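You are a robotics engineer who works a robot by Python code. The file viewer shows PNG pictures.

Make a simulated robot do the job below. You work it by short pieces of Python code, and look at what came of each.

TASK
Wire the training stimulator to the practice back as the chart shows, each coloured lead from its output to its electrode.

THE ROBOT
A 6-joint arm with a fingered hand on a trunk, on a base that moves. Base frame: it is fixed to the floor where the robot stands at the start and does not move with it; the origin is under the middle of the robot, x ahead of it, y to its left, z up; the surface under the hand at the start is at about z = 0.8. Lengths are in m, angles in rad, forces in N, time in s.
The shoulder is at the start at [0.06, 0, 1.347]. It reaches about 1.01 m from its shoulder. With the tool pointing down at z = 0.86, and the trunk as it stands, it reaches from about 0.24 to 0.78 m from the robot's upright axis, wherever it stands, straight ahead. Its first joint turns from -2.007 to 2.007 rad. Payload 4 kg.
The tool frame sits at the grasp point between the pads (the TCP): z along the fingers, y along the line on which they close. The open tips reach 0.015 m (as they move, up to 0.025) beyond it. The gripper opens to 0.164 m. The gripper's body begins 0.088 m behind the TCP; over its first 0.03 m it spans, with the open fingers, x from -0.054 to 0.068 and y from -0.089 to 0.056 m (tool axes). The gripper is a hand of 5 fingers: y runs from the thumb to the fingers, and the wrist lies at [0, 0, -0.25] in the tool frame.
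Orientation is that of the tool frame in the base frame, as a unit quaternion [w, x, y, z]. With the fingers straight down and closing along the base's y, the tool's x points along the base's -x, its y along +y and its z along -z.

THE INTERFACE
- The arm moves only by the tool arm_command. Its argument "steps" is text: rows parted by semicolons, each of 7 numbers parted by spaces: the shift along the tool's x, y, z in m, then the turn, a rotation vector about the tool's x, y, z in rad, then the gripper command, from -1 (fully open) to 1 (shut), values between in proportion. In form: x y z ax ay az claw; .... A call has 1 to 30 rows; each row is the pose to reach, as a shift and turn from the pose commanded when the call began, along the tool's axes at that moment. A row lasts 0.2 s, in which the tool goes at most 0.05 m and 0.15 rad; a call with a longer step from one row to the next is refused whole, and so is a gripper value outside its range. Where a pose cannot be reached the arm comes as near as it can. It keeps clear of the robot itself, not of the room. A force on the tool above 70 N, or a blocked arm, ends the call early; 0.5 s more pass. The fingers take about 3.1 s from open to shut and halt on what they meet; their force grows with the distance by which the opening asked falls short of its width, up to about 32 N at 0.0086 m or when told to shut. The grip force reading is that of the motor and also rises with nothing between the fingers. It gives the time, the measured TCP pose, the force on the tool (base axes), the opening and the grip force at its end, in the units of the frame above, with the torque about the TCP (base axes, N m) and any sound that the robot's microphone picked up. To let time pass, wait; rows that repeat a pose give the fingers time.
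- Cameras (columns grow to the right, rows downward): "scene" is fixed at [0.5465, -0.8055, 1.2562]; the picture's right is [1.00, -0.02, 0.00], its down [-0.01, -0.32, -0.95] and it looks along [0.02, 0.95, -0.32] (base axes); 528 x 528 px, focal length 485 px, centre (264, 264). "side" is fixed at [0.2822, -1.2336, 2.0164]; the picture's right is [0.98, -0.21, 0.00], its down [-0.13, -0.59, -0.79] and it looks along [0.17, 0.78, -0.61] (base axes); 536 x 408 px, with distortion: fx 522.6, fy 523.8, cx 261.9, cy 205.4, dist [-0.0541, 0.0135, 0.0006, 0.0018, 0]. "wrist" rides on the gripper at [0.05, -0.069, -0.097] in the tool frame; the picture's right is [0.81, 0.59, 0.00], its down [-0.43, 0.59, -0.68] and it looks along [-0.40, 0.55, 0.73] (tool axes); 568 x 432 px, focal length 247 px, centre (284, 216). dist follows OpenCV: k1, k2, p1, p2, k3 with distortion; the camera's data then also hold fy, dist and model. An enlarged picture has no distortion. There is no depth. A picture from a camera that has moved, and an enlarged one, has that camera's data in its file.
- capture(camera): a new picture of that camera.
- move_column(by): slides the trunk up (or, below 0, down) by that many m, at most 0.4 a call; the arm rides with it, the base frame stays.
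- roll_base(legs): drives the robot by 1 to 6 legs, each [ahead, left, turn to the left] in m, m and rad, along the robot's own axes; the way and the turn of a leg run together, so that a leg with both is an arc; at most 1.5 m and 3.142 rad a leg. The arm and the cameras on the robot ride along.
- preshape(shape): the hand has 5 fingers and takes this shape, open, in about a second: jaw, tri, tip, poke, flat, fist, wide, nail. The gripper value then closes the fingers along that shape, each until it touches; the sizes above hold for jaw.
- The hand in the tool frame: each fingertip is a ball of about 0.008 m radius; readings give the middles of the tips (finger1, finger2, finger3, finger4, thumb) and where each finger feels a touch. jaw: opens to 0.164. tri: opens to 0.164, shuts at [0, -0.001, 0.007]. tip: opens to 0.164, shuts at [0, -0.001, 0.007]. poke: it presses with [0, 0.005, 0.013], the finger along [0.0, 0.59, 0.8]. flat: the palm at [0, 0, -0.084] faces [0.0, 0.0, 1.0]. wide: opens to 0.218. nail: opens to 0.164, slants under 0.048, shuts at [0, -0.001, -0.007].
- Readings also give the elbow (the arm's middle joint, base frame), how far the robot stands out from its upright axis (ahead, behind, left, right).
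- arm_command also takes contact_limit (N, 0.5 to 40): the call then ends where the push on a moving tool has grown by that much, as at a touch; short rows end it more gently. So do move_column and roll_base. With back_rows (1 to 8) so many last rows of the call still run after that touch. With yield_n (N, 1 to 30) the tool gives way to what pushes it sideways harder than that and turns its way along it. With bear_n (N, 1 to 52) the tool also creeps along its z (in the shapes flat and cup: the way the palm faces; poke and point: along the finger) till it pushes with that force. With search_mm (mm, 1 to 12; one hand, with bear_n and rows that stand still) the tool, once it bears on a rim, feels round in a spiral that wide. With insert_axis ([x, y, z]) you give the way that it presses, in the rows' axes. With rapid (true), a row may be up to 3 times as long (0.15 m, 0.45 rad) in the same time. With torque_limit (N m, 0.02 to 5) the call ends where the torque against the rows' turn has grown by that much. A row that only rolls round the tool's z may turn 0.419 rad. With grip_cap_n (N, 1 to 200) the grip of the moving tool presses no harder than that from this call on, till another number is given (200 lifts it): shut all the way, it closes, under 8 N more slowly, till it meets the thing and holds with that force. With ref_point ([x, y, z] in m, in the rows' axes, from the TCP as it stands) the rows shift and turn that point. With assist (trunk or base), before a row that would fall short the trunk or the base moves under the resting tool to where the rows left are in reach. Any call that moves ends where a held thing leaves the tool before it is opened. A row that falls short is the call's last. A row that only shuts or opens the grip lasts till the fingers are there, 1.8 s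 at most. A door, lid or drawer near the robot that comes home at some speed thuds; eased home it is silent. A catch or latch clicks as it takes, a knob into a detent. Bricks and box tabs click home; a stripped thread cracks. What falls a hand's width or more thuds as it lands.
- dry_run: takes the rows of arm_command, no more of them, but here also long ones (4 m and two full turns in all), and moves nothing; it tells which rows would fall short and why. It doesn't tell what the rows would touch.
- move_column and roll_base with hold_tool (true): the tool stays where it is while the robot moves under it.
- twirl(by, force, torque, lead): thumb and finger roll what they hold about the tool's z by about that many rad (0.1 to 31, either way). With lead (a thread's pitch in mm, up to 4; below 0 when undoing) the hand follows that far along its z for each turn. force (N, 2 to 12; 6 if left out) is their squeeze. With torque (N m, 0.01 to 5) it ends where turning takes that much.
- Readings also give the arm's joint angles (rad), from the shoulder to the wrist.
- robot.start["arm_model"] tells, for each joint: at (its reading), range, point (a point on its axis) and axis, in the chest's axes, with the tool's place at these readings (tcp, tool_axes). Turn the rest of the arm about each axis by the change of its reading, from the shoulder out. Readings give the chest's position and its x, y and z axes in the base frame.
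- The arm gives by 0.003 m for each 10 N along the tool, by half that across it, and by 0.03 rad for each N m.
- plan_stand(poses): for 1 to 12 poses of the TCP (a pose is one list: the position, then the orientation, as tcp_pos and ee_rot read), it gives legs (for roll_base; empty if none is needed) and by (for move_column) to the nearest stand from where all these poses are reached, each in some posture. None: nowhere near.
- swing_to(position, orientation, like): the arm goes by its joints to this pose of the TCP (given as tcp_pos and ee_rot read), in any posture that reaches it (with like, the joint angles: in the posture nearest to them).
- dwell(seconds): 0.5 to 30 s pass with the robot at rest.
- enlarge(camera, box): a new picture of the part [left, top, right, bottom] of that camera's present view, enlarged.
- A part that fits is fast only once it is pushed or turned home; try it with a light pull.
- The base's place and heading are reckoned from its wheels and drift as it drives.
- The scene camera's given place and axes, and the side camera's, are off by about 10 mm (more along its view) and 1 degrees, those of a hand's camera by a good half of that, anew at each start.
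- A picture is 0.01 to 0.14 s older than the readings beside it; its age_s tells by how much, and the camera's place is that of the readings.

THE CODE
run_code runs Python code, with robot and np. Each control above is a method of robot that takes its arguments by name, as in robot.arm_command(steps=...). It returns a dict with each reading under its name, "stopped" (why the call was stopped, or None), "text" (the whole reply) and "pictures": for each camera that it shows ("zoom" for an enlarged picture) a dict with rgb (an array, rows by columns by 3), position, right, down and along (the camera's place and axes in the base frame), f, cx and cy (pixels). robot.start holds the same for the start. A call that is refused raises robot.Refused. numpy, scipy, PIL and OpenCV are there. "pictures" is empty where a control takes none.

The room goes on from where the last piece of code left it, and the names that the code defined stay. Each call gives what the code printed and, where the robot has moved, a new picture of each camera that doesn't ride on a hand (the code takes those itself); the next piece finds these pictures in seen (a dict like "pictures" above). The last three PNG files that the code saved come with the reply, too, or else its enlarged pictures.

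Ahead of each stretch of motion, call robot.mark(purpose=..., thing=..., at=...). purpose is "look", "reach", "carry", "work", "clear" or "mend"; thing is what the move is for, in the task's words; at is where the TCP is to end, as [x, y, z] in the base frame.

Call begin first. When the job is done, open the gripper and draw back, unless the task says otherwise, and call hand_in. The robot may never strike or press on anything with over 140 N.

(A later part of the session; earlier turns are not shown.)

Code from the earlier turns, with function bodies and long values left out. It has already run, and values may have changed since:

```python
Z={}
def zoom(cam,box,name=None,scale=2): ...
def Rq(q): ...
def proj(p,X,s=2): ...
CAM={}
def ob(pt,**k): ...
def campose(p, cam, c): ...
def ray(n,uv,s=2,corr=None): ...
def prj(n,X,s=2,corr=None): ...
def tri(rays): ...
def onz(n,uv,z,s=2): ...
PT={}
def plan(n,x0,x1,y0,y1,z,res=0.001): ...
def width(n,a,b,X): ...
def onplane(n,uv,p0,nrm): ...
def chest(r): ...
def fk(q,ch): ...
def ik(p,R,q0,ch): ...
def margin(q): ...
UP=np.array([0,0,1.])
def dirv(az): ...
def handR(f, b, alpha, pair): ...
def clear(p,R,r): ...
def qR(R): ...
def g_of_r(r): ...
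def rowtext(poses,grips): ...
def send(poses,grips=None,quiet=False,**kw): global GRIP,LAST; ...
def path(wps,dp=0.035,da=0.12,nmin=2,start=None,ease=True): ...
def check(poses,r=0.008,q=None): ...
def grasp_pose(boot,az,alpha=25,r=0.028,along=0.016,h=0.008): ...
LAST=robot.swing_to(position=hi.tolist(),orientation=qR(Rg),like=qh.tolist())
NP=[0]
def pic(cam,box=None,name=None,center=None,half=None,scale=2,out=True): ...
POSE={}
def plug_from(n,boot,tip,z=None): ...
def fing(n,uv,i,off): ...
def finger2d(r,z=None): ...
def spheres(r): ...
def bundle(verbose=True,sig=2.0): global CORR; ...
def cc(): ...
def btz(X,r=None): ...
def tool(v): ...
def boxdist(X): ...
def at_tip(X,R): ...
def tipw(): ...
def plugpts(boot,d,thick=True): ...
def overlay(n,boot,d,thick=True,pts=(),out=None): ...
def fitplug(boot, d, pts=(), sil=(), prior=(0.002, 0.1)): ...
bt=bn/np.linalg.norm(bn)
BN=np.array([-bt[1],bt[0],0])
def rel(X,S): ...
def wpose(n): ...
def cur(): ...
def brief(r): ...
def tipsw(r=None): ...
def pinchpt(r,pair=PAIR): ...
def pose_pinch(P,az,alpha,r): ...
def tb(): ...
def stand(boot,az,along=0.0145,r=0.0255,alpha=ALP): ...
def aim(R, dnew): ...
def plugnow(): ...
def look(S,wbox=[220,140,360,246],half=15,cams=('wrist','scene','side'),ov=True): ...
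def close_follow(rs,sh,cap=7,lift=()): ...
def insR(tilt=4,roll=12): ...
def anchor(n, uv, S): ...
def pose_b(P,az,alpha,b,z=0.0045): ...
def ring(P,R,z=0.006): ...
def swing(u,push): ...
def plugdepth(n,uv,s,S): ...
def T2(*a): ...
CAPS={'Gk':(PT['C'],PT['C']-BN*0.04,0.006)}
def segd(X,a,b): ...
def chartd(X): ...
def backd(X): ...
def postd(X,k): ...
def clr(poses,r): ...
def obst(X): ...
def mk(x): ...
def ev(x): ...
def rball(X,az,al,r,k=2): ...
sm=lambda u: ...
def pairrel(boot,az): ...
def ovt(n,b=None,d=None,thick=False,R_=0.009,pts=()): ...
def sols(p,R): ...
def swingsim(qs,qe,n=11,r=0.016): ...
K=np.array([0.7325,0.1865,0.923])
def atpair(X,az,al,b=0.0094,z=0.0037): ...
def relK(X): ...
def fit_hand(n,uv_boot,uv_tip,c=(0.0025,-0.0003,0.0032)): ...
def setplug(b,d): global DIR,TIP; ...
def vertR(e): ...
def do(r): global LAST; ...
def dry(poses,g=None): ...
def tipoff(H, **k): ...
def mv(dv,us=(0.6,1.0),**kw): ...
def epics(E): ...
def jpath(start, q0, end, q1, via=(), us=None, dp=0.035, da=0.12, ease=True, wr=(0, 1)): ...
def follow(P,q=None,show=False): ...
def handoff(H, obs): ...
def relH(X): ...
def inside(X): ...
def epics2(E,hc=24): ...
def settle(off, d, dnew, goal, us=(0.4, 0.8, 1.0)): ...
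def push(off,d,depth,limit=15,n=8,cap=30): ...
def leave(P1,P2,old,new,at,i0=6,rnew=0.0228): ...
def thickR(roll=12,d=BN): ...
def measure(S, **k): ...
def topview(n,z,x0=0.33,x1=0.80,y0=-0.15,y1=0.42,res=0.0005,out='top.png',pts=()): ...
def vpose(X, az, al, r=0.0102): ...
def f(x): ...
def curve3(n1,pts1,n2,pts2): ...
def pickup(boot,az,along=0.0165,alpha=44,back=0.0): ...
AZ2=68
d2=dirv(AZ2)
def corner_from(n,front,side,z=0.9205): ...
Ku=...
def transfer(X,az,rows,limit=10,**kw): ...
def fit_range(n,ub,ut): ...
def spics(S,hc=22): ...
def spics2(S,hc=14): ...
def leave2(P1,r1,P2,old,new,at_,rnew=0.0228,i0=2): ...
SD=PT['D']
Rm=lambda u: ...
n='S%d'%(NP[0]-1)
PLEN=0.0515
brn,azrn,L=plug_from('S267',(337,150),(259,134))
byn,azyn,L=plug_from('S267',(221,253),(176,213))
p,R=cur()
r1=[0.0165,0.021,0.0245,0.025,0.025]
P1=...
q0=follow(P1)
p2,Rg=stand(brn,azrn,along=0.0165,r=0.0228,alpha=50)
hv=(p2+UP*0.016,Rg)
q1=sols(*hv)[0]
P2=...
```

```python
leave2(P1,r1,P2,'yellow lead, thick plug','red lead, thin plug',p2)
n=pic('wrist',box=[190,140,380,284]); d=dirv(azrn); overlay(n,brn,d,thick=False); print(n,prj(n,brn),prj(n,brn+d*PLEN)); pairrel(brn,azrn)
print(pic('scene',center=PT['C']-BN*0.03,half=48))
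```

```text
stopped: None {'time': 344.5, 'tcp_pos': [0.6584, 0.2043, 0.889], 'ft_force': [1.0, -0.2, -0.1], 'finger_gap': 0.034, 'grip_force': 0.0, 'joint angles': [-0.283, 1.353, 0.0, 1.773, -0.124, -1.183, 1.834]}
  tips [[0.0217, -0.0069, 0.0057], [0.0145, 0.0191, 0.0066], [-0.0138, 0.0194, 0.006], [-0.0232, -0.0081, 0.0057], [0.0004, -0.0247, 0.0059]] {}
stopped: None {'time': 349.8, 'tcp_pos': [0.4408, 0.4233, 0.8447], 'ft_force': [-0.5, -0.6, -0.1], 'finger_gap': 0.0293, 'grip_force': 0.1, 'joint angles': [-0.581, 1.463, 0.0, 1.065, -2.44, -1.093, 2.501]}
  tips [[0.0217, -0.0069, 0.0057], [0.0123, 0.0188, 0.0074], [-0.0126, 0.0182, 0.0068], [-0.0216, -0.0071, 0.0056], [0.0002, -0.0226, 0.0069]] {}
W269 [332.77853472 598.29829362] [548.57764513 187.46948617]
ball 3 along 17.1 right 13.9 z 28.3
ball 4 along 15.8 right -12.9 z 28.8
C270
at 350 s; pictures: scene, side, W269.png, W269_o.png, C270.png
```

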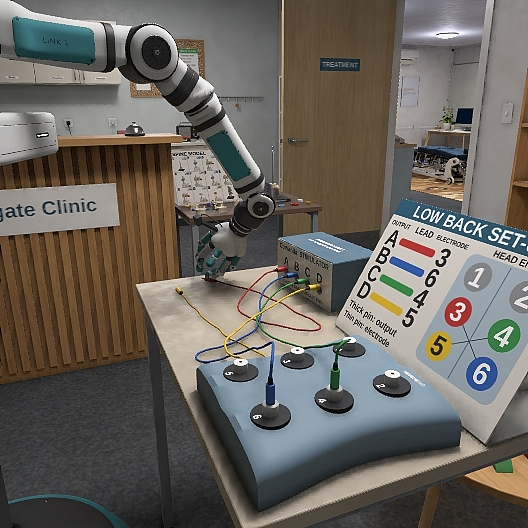

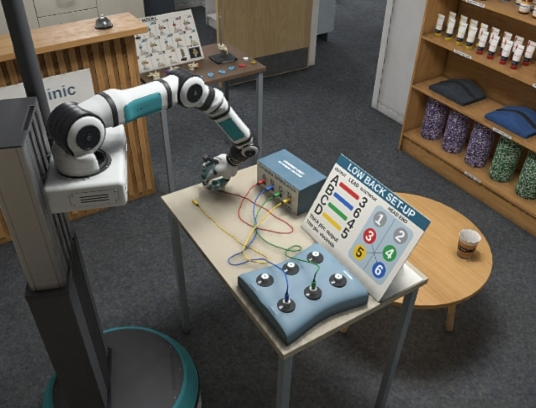

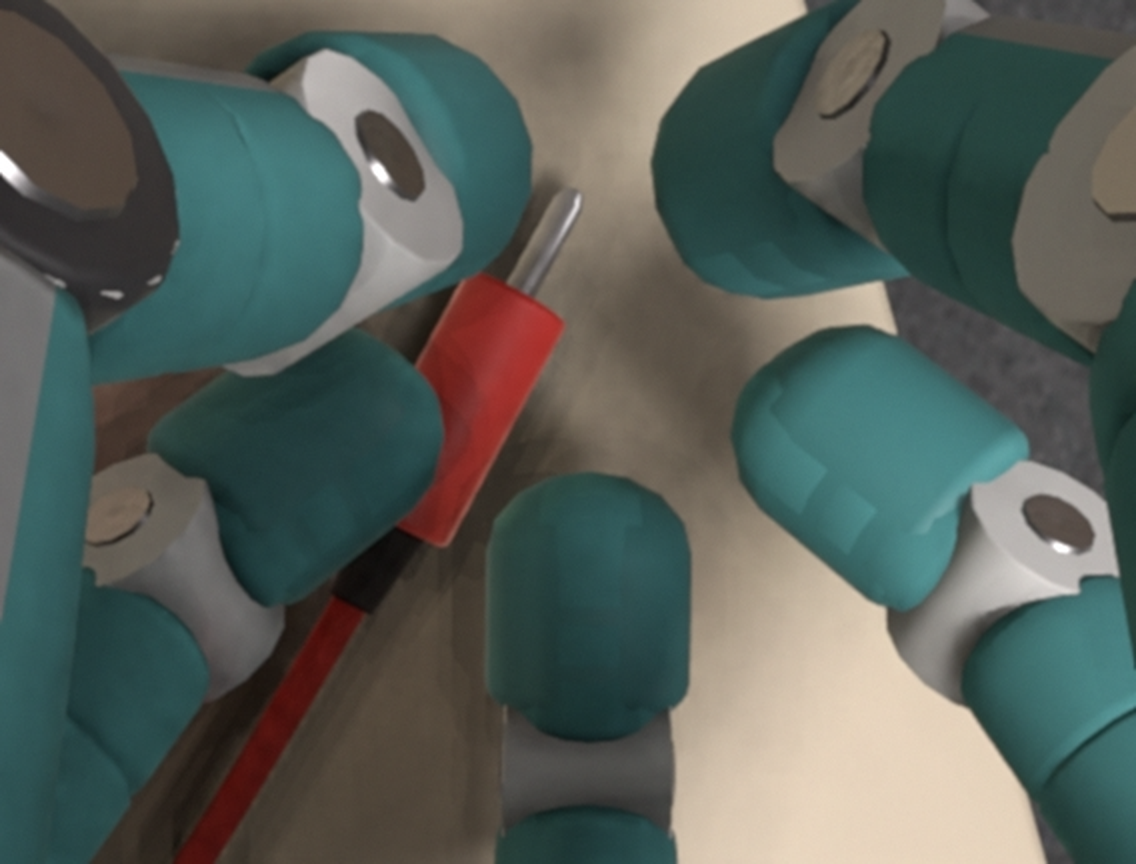

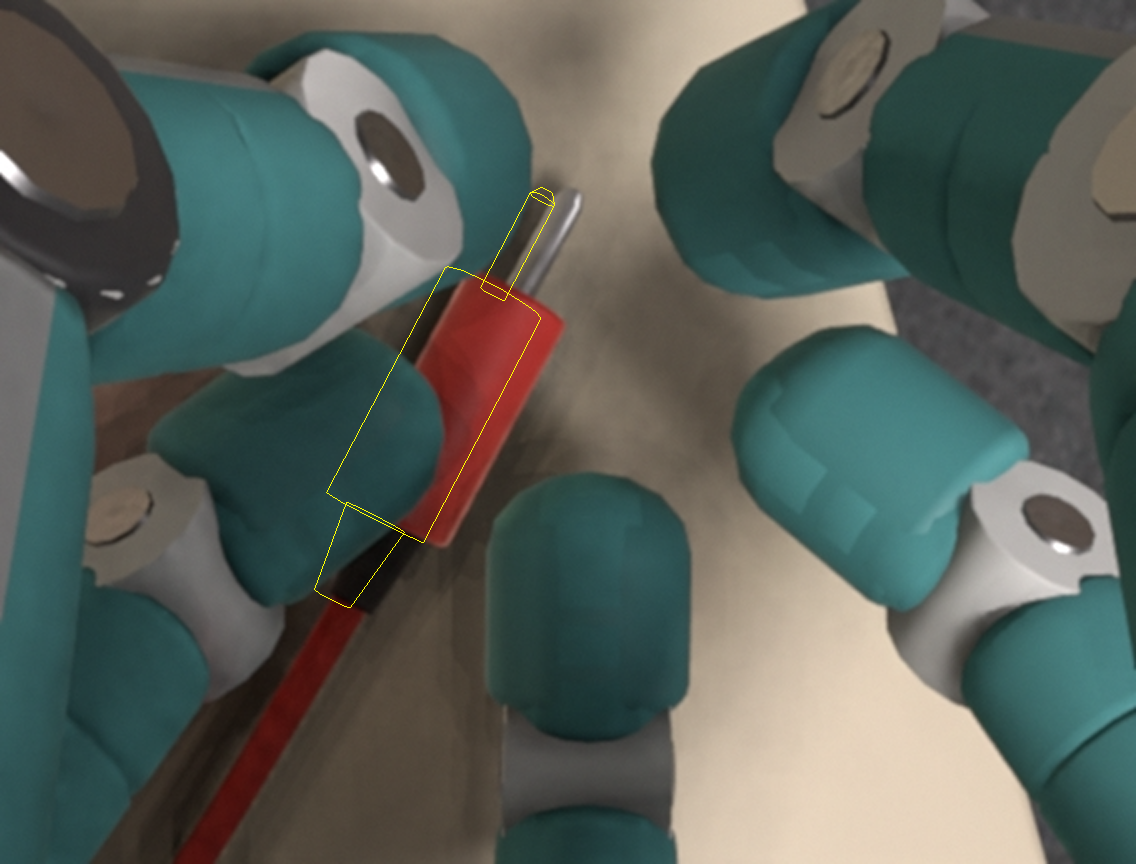

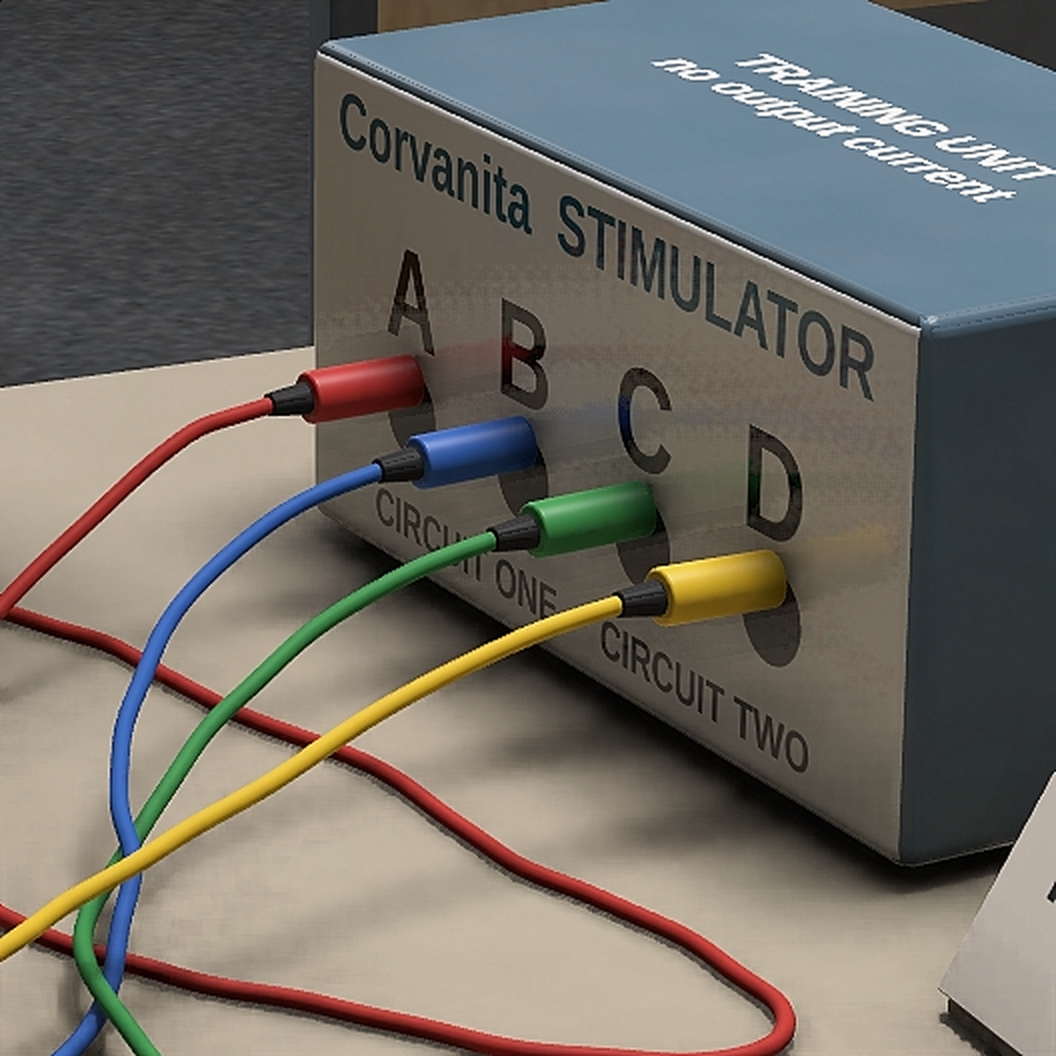

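```python
brn,azrn,L=plug_from('W269',(350,603),(573,191)); print(brn,azrn,L)
ok=pickup(brn,azrn,alpha=50)
print(pic('wrist',box=[190,130,380,274]),pic('scene',center=brn+UP*0.015+dirv(azrn)*0.01,half=30))
```

```text
[0.46489914 0.41074536 0.806     ] 149.46999131488937 0.05232566372127545
stopped: stopped in row 7: the force on the tool changed by as much as was asked; the commanded pose now lies on the row's line, as far along as the tool got {'time': 352.1, 'tcp_pos': [0.4426, 0.4242, 0.8251], 'ft_force': [-1.1, 0.7, 5.9], 'finger_gap': 0.029, 'grip_force': 0.0, 'joint angles': [-0.583, 1.527, 0.0, 0.991, -2.44, -1.098, 2.517]}
  tips [[0.0217, -0.0069, 0.0057], [0.0123, 0.0188, 0.0074], [-0.0129, 0.0186, 0.0063], [-0.0216, -0.0071, 0.0056], [0.0002, -0.0226, 0.0069]] {'touch': [None, None, [-0.019, 0.018, 0.0111], [-0.0252, -0.0037, 0.0109], None]}
tips btz [[-22.8, 0.1, 5.7], [-5.9, 21.7, 7.4], [18.0, 13.7, 6.3], [18.3, -13.4, 5.6], [-7.2, -21.4, 6.9]]
touch btz [None, None, [23.6, 11.2, 11.1], [22.8, -11.3, 10.9], None]
ball 3 along 16.5 right 13.4 z 8.7
ball 4 along 15.6 right -13.7 z 9.2
stopped: None {'time': 354.2, 'tcp_pos': [0.4451, 0.4216, 0.8307], 'ft_force': [-0.3, 0.4, -0.7], 'finger_gap': 0.0231, 'grip_force': 7.2, 'joint angles': [-0.576, 1.51, 0.0, 1.007, -2.443, -1.1, 2.512]}
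  tips [[0.0113, -0.0033, 0.0015], [0.0058, 0.0076, 0.0023], [-0.0057, 0.0142, 0.0041], [-0.0134, -0.0086, 0.004], [0.0, -0.014, 0.0024]] {'touch': [None, None, [-0.0072, 0.0099, 0.0052], [-0.0101, -0.004, 0.0049], None]}
tips btz [[-11.8, 0.4, 1.5], [-3.2, 9.0, 2.3], [9.8, 11.7, 4.1], [10.1, -12.3, 4.0], [-4.3, -13.3, 2.4]]
touch btz [None, None, [9.9, 7.2, 5.2], [8.4, -6.9, 4.9], None]
W271 C272
at 355 s; pictures: scene, side, W271.png, C272.png
```

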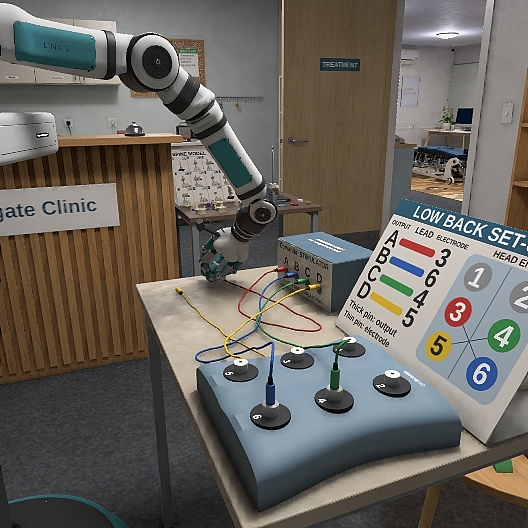

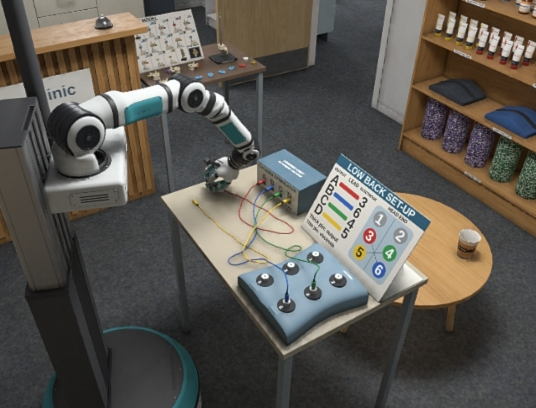

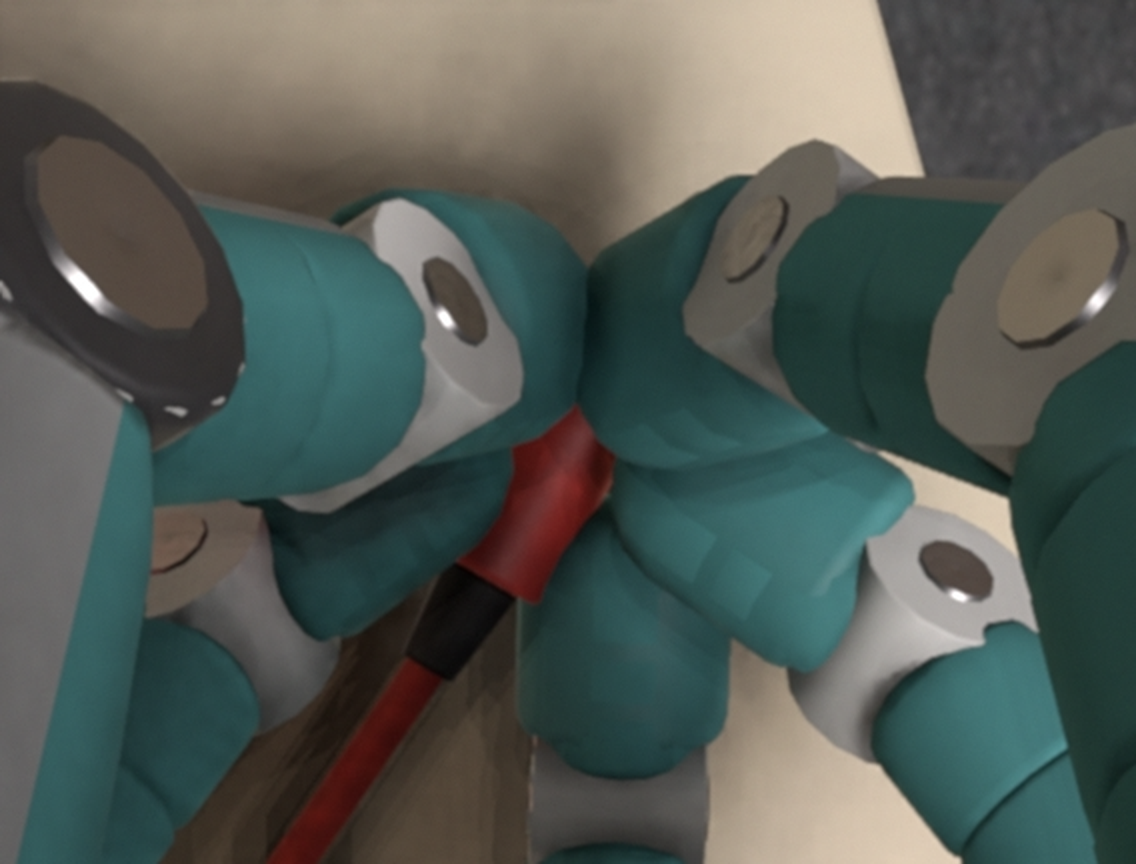

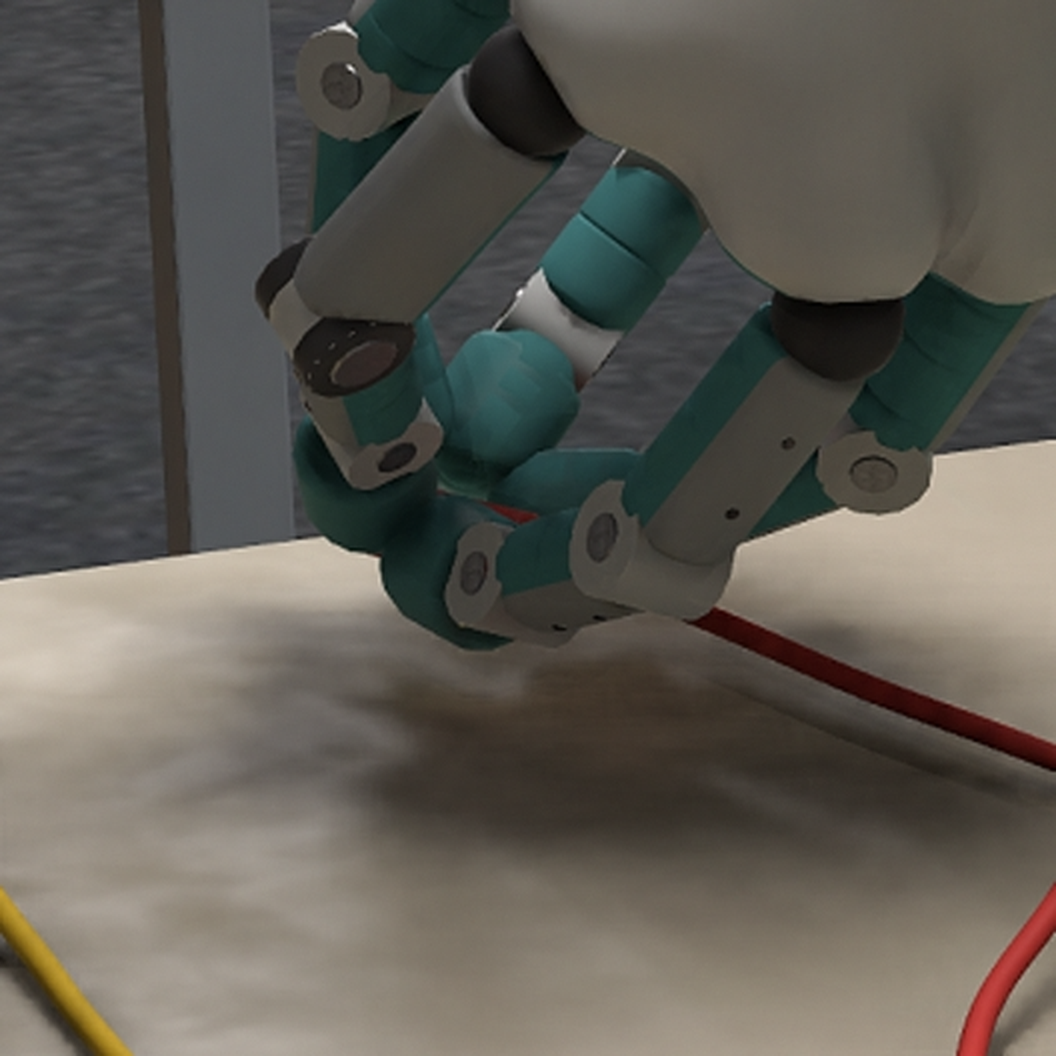

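```python
p,R=cur(); X0=p+R@tool([0.0094,0,0.0037]); print(X0)
Xh=Ku-d2*0.0035+UP*0.022
W=[atpair(X0+[0.008,-0.006,0.035],146,50),atpair(np.array([0.515,0.355,0.905]),128,47),atpair(np.array([0.60,0.255,0.945]),100,44),atpair(np.array([0.69,0.178,0.957]),76,44),atpair(Xh,AZ2,45)]
P=path(W,dp=0.024,da=0.10); follow(P); clr(P,0.013)
print([round(boxdist(np.array([p+R@tool([-0.016,0,0.026])]))[0]*1e3) for p,R in P])
robot.mark(purpose='carry',thing='red lead, thin plug',at=P[-1][0].round(3).tolist())
send(P); tb()
w=pic('wrist',box=[160,110,400,292]); a=pic('scene',center=K+UP*0.02,half=30); s=pic('side',center=np.array([0.62,0.22,0.84]),half=60); print(w,a,s); p,R=cur(); print(relK(p+R@tool([0.0094,0,0.0037])))
```

```text
[0.44891549 0.41818025 0.82106976]
rows 19 margin 0.21 step 0.07 [-0.05  1.2   0.    1.33 -1.83 -0.72  2.79]
{'box': (np.float64(10.4), 18), 'table': (np.float64(22.6), 0)}
[204, 198, 186, 169, 149, 132, 119, 110, 102, 94, 86, 77, 70, 62, 53, 43, 33, 27, 23]
stopped: None {'time': 361.9, 'tcp_pos': [0.7331, 0.1847, 0.9546], 'ft_force': [0.3, -0.1, -0.5], 'finger_gap': 0.0231, 'grip_force': 6.6, 'joint angles': [-0.031, 1.187, 0.0, 1.351, -1.812, -0.733, 2.775]}
  tips [[0.0113, -0.0033, 0.0015], [0.0058, 0.0076, 0.0023], [-0.0057, 0.0142, 0.0041], [-0.0124, -0.0083, 0.0036], [0.0, -0.014, 0.0024]] {'touch': [None, None, [-0.006, 0.0086, 0.0048], [-0.0103, -0.0038, 0.0059], None]}
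tips btz [[-11.8, 0.4, 1.5], [-3.2, 9.0, 2.3], [9.8, 11.7, 4.1], [9.2, -11.7, 3.6], [-4.3, -13.3, 2.4]]
touch btz [None, None, [8.4, 6.3, 4.8], [8.6, -6.8, 5.9], None]
W273 C274 S275
[-5.2  2.  21.9]
at 364 s; pictures: scene, side, W273.png, C274.png, S275.png
```

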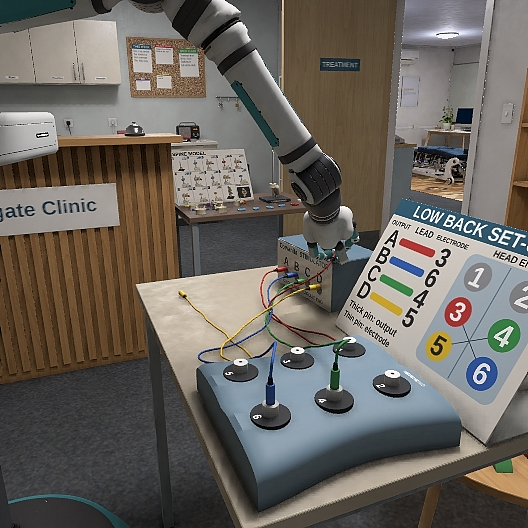

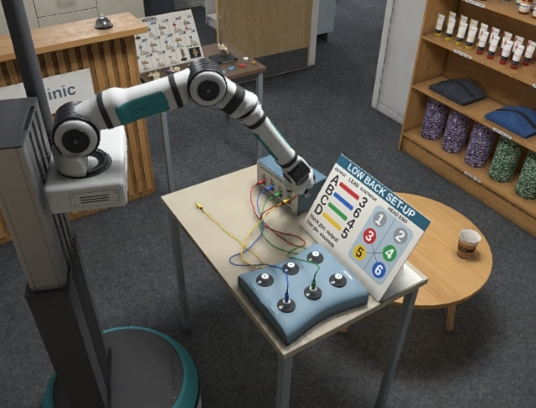

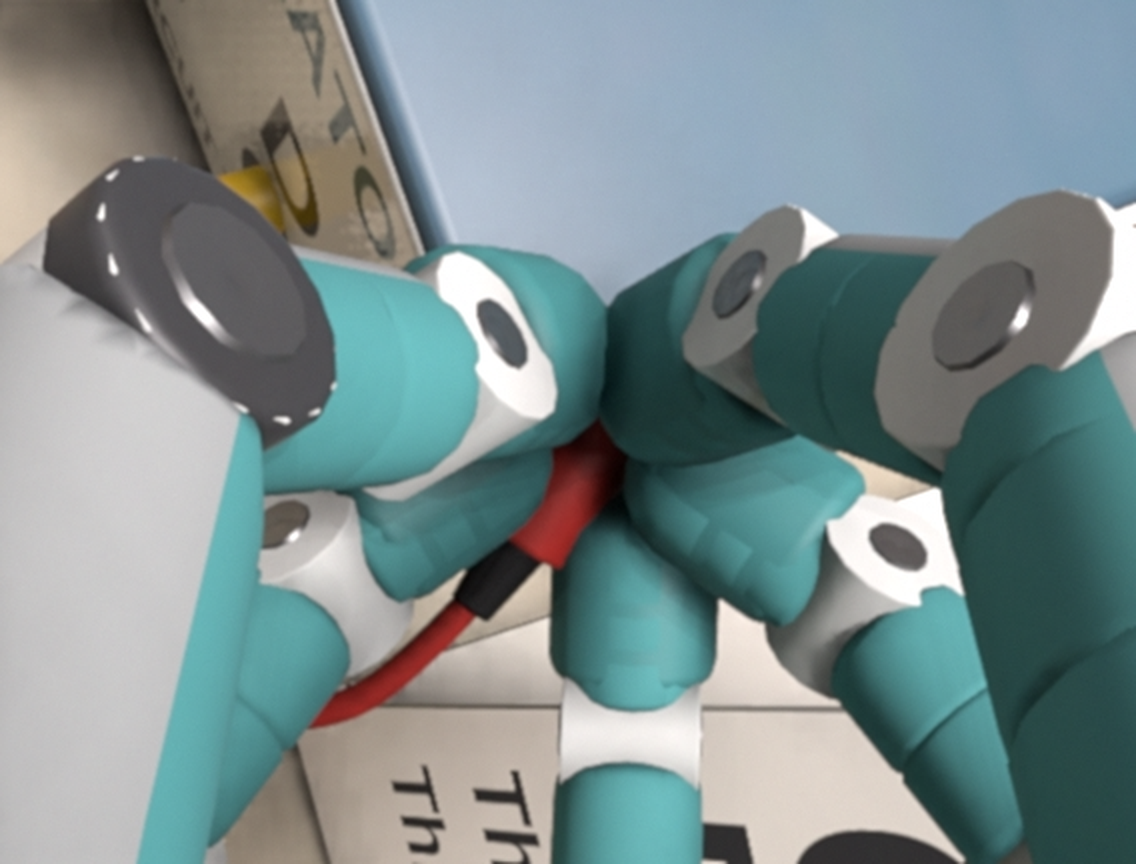

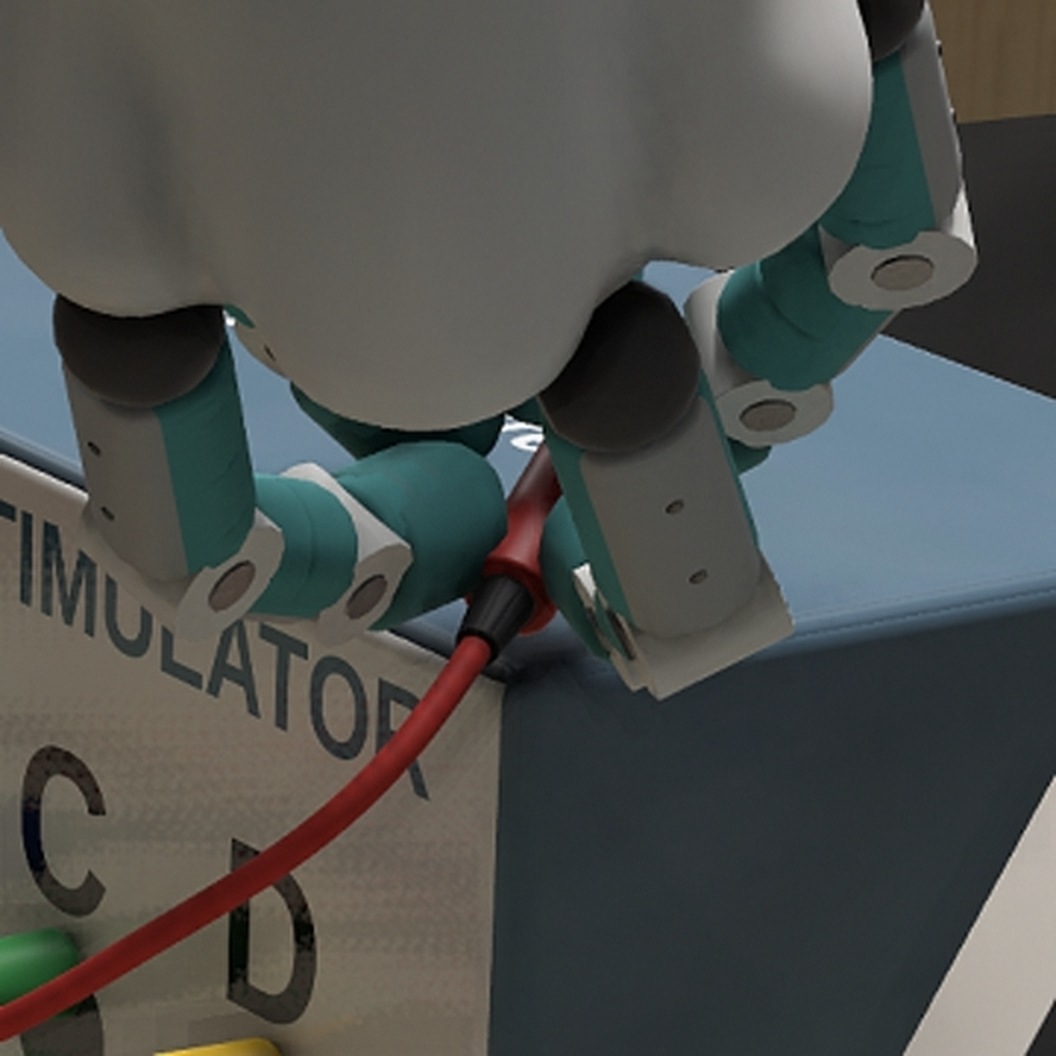

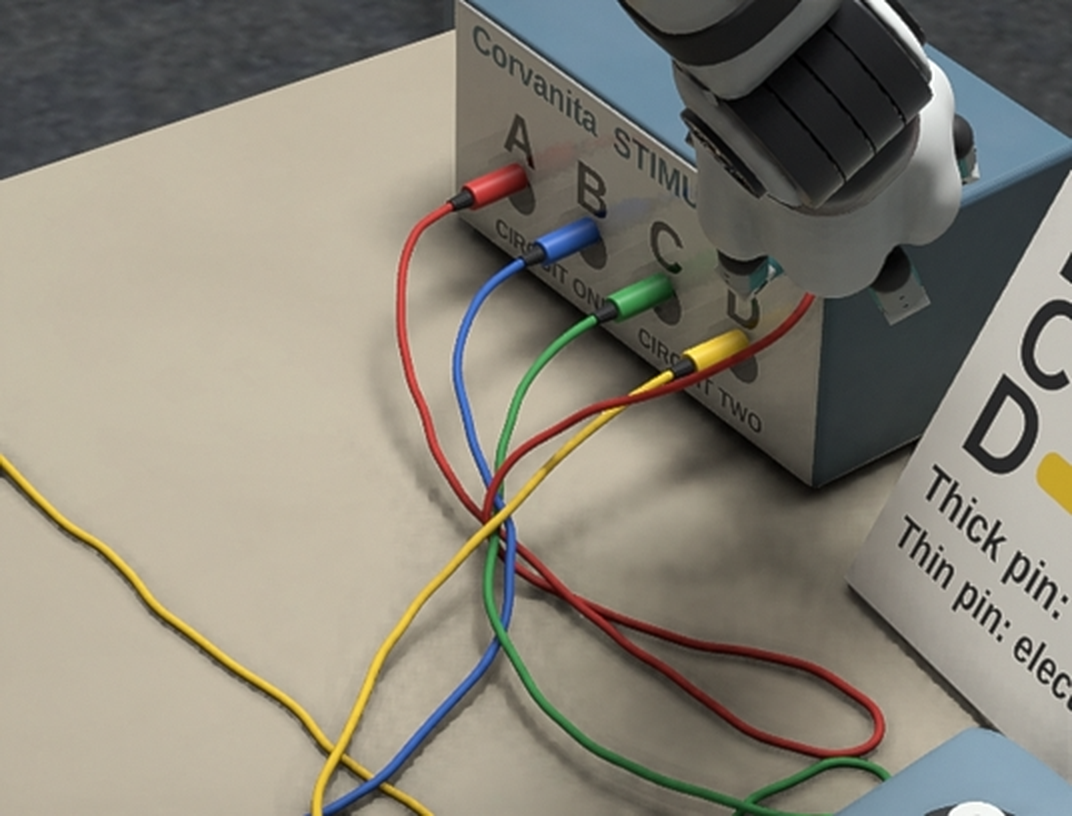

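```python
robot.mark(purpose='carry',thing='red lead, thin plug',at=atpair(Ku,AZ2,31)[0].round(3).tolist())
transfer(Ku+dirv(AZ2-90)*0.0003,AZ2,[(-3.8,13,45),(-3.8,8.5,43.5),(-3.8,5.5,40),(-3.8,3.2,36),(-4,1.3,32.5),(-4,-0.2,30)],limit=10)
w=pic('wrist',box=[190,130,380,274]); print(w)
```

```text
rows 6 margin 0.22 step 0.08 [ 0.02  1.35  0.    1.26 -1.56 -0.94  2.51]
stopped: stopped in row 5: the force on the tool changed by as much as was asked; the commanded pose now lies on the row's line, as far along as the tool got {'time': 366.8, 'tcp_pos': [0.735, 0.1849, 0.9427], 'ft_force': [1.2, -2.1, 3.4], 'finger_gap': 0.0207, 'grip_force': 6.6, 'joint angles': [-0.003, 1.255, 0.0, 1.321, -1.67, -0.819, 2.613]}
  tips [[0.0128, -0.0045, 0.0026], [0.0066, 0.0076, 0.0032], [-0.0054, 0.0132, 0.0042], [-0.0103, -0.0061, 0.003], [0.0002, -0.0142, 0.0043]] {'touch': [None, None, [-0.0056, 0.0102, 0.0056], [-0.0098, -0.0035, 0.0063], None]}
tips btz [[-13.6, -0.3, 2.6], [-3.9, 9.3, 3.2], [9.2, 10.9, 4.2], [7.9, -9.0, 3.0], [-4.6, -13.4, 4.3]]
touch btz [None, None, [8.5, 8.0, 5.6], [8.2, -6.4, 6.3], None]
pair [-4.8  1.6  9.9]
W276
at 367 s; pictures: scene, side, W276.png
```

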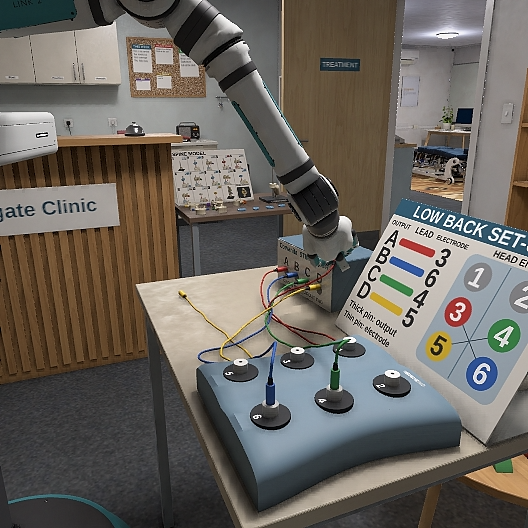

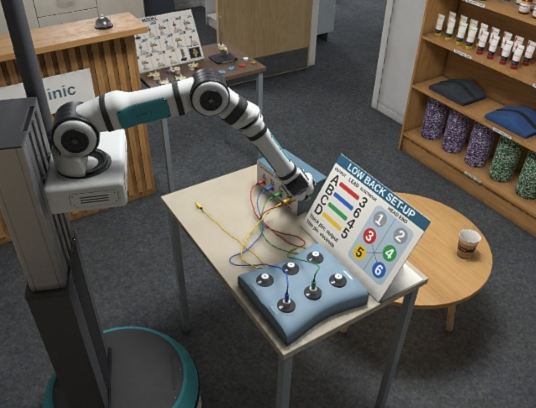

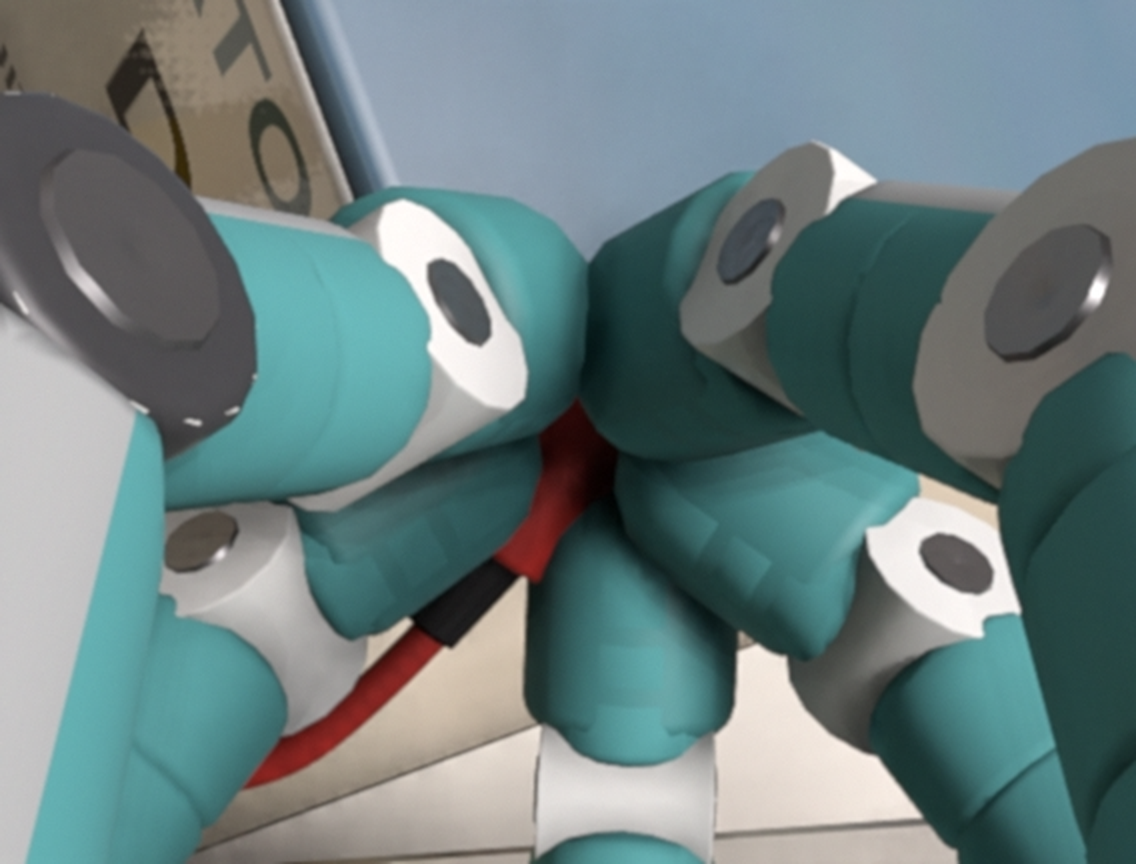

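```python
w=pic('wrist',box=[240,190,310,243]); a=pic('scene',center=K+UP*0.008,half=16); s=pic('side',center=K+UP*0.008,half=20); print(w,a,s); print([relK(x).tolist() for x in tipsw()]); ovt(a)
```

```text
W277 C278 S279
[[8.6, 2.9, 28.7], [2.7, 12.3, 20.8], [-4.7, 13.7, 9.9], [-3.9, -6.2, 11.4], [5.0, -10.3, 20.4]]
at 371 s; pictures: C278.png, S279.png, C278_t.png
```

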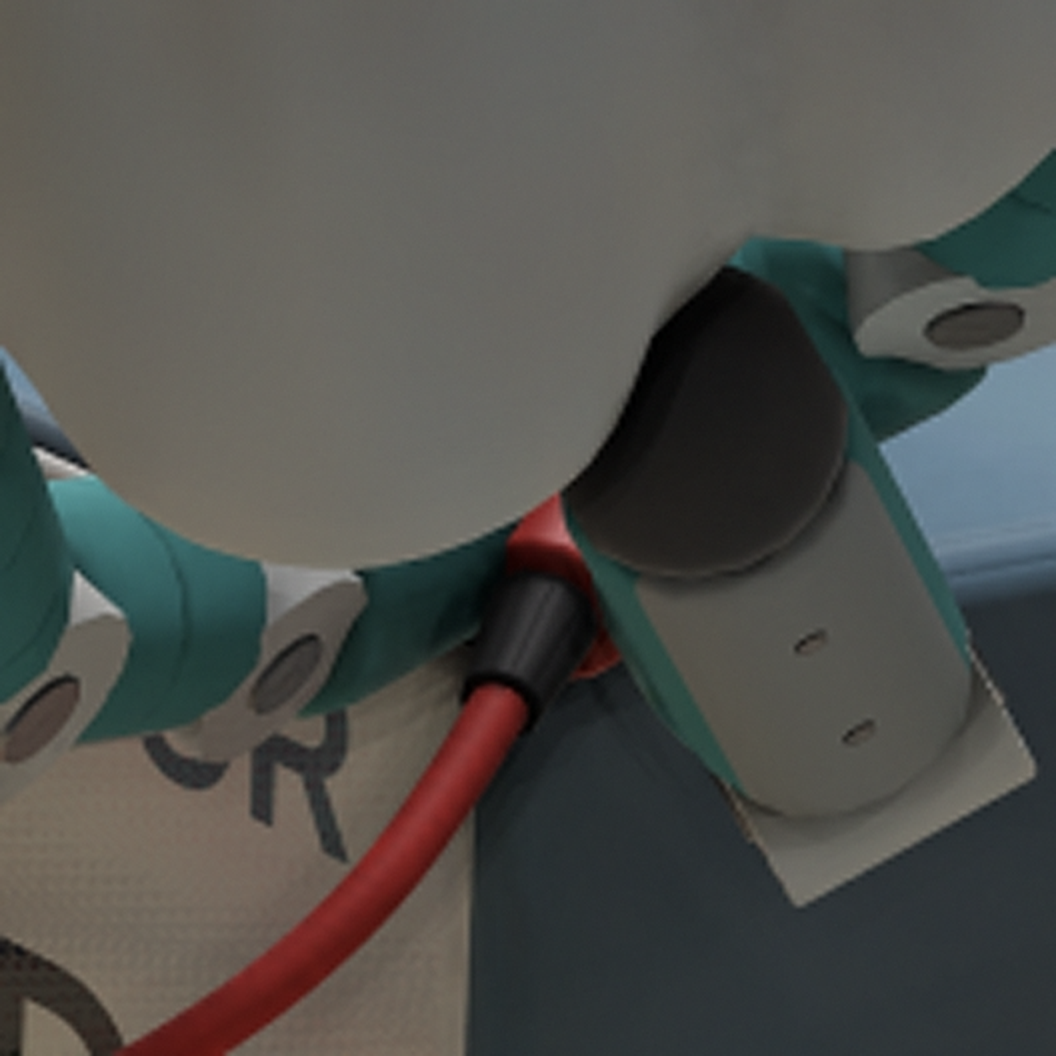

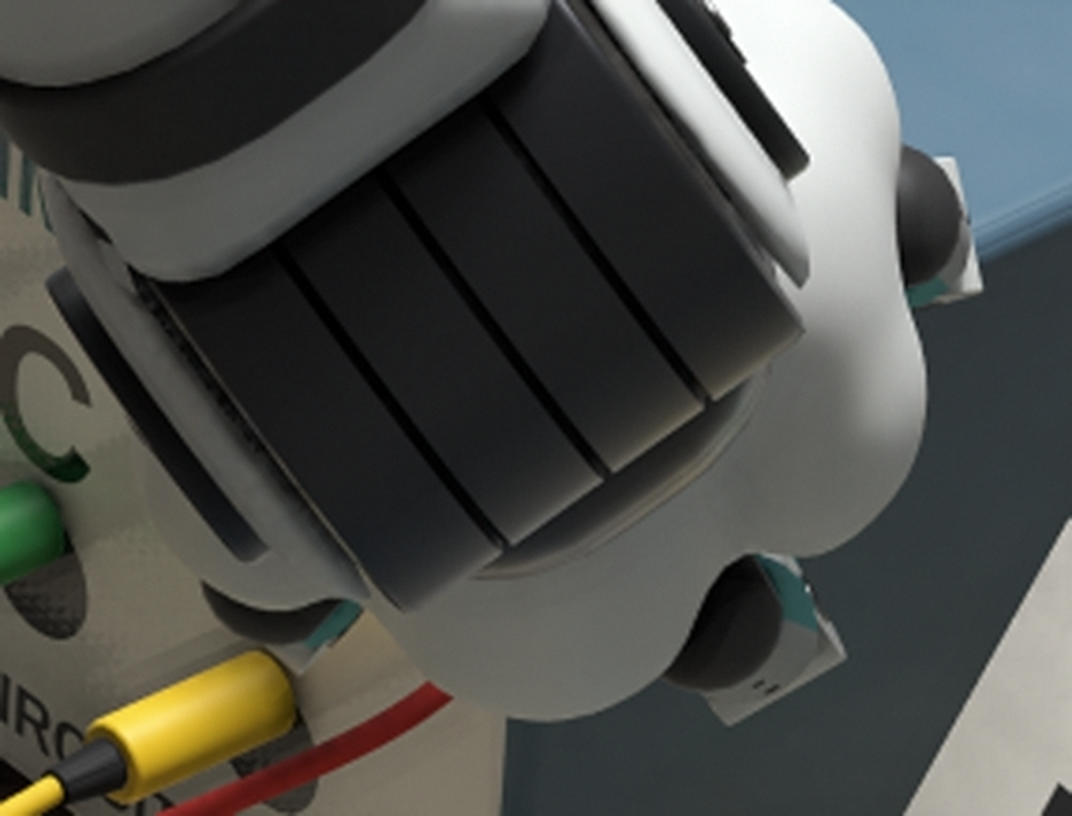

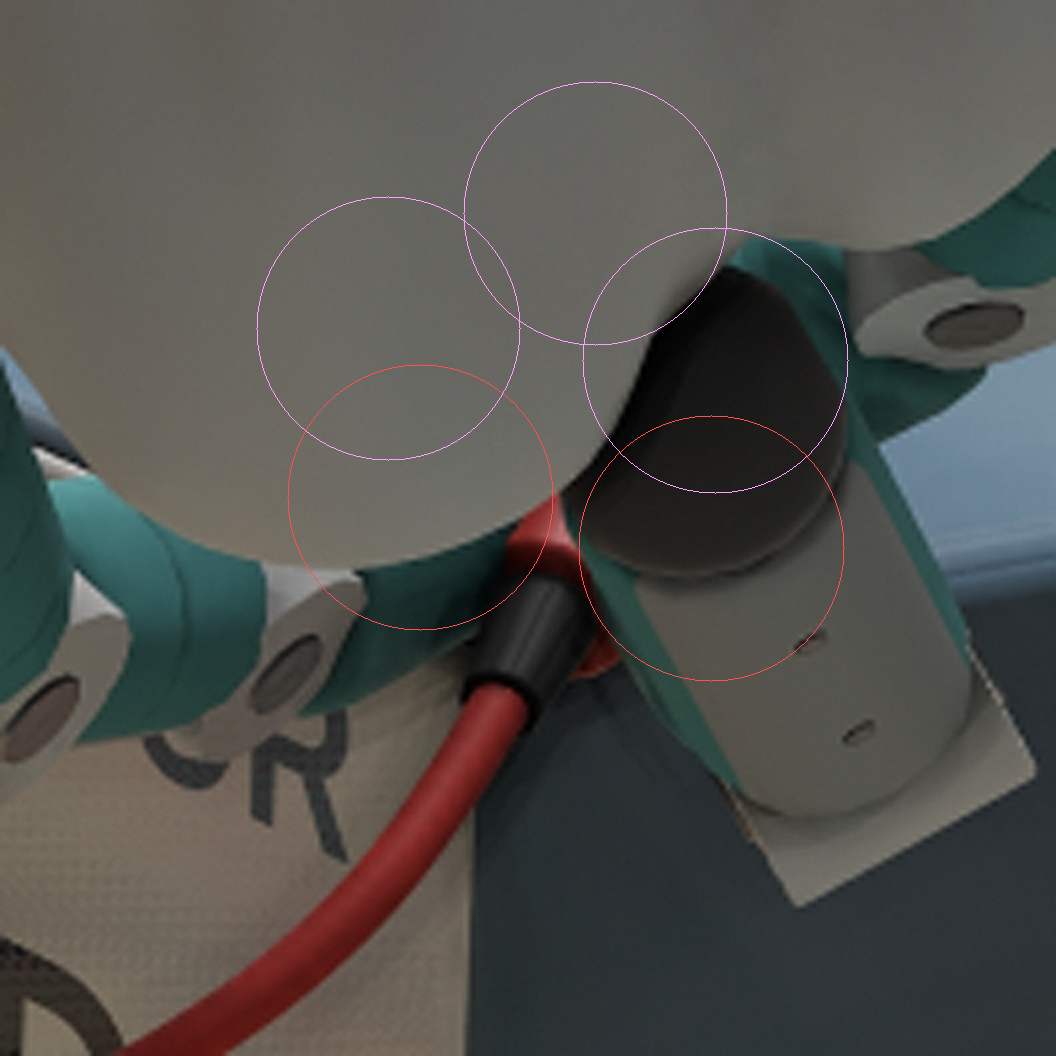

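```python
sh=np.array([-0.0018,0.0,0.0])
for name,(wn,wu),(cn,cu) in [('before',('W273',(471,607)),('C274',(478,644))),('now',('W276',(432,632)),('C278',(498,700)))]:
    Z['_c']=dict(Z[cn]); CAM['_c']='scene'; Z['_c']['position']=np.array(Z[cn]['position'])+[0.0018,-0.002,0.0]
    b=T2((wn,wu),('_c',cu)); print(name,'boot relK',relK(b),'btz',(btz(b,POSE[wn])*1e3).round(1))
b1=T2(('W276',(507,572)),('_c',(552,605))); print('boot base',relK(b1),(btz(b1)*1e3).round(1)); d=b1-b; print(np.linalg.norm(d)); d/=np.linalg.norm(d); print('az',np.degrees(np.arctan2(d[1],d[0])),'el',np.degrees(np.arcsin(d[2])))
from PIL import Image as I_
I_.open('W277.png').save('W277b.png')
```

```text
before boot relK [-19.4   0.5  10.7] btz [27.5  0.4  2. ]
now boot relK [-15.7   2.8   0.6] btz [24.3  0.4 -0.1]
boot base [-8.4  5.4  5.5] [15.2  2.8  3.6]
0.009126721137549523
az 50.799776146856715 el 31.995557395099052
at 371 s; pictures: W277b.png
```

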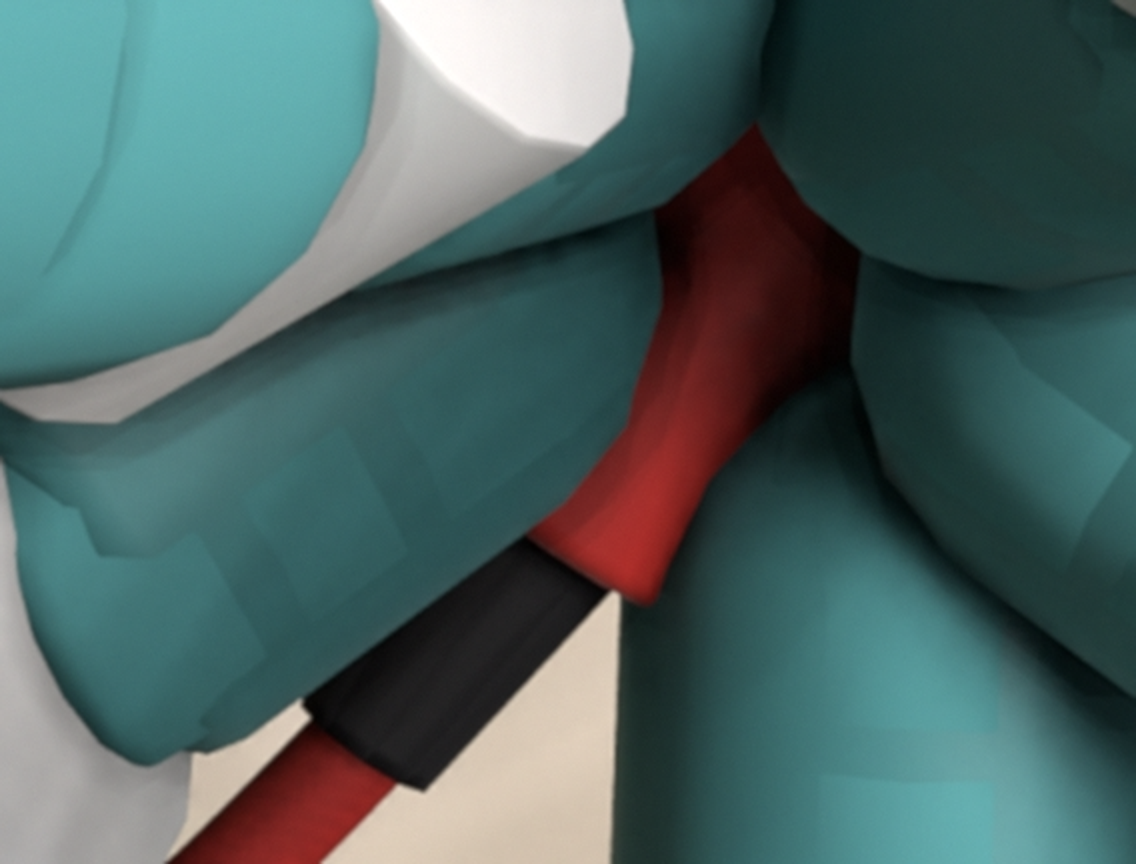

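```python
r2=dirv(AZ2-90)
def kp(x,y,z,al,b=0.0094,zz=0.0037): return atpair(K+(d2*x+r2*y+UP*z)*1e-3,AZ2,al,b=b,z=zz)
robot.mark(purpose='mend',thing='red lead, thin plug (sunk in the pinch)',at=kp(3,0,11,45)[0].round(3).tolist())
P=[kp(-3.6,2.0,10.6,39),kp(-1.5,1.0,11.0,41.5),kp(1,0.2,11.2,43.5),kp(3,0,11.0,45)]; follow(P)
send(P,contact_limit=6); tb(); print([relK(x).tolist() for x in tipsw()])
w=pic('wrist',box=[190,130,380,274]); a=pic('scene',center=K+UP*0.008,half=16); print(w,a)
```

```text
rows 4 margin 0.21 step 0.05 [-0.06  1.23  0.    1.3  -1.82 -0.72  2.79]
stopped: None {'time': 372.4, 'tcp_pos': [0.7353, 0.1942, 0.9448], 'ft_force': [0.0, -1.0, 2.5], 'finger_gap': 0.0189, 'grip_force': 6.7, 'joint angles': [-0.049, 1.216, 0.0, 1.318, -1.808, -0.721, 2.782]}
  tips [[0.0108, -0.0044, 0.003], [0.0064, 0.0079, 0.0027], [-0.0041, 0.015, 0.0039], [-0.011, -0.0064, 0.0043], [0.0001, -0.0129, 0.0042]] {'touch': [None, None, [-0.0055, 0.01, 0.0071], [-0.0089, -0.0034, 0.0079], None]}
tips btz [[-11.6, -0.8, 3.0], [-3.6, 9.5, 2.7], [8.5, 13.0, 3.9], [8.5, -9.5, 4.3], [-4.1, -12.2, 4.2]]
touch btz [None, None, [8.3, 7.8, 7.1], [7.4, -6.0, 7.9], None]
[[19.3, 0.9, 26.8], [12.9, 10.9, 21.4], [5.0, 14.0, 11.9], [6.4, -8.5, 11.7], [15.4, -10.8, 20.6]]
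W280 C281
at 374 s; pictures: scene, side, W280.png, C281.png
```

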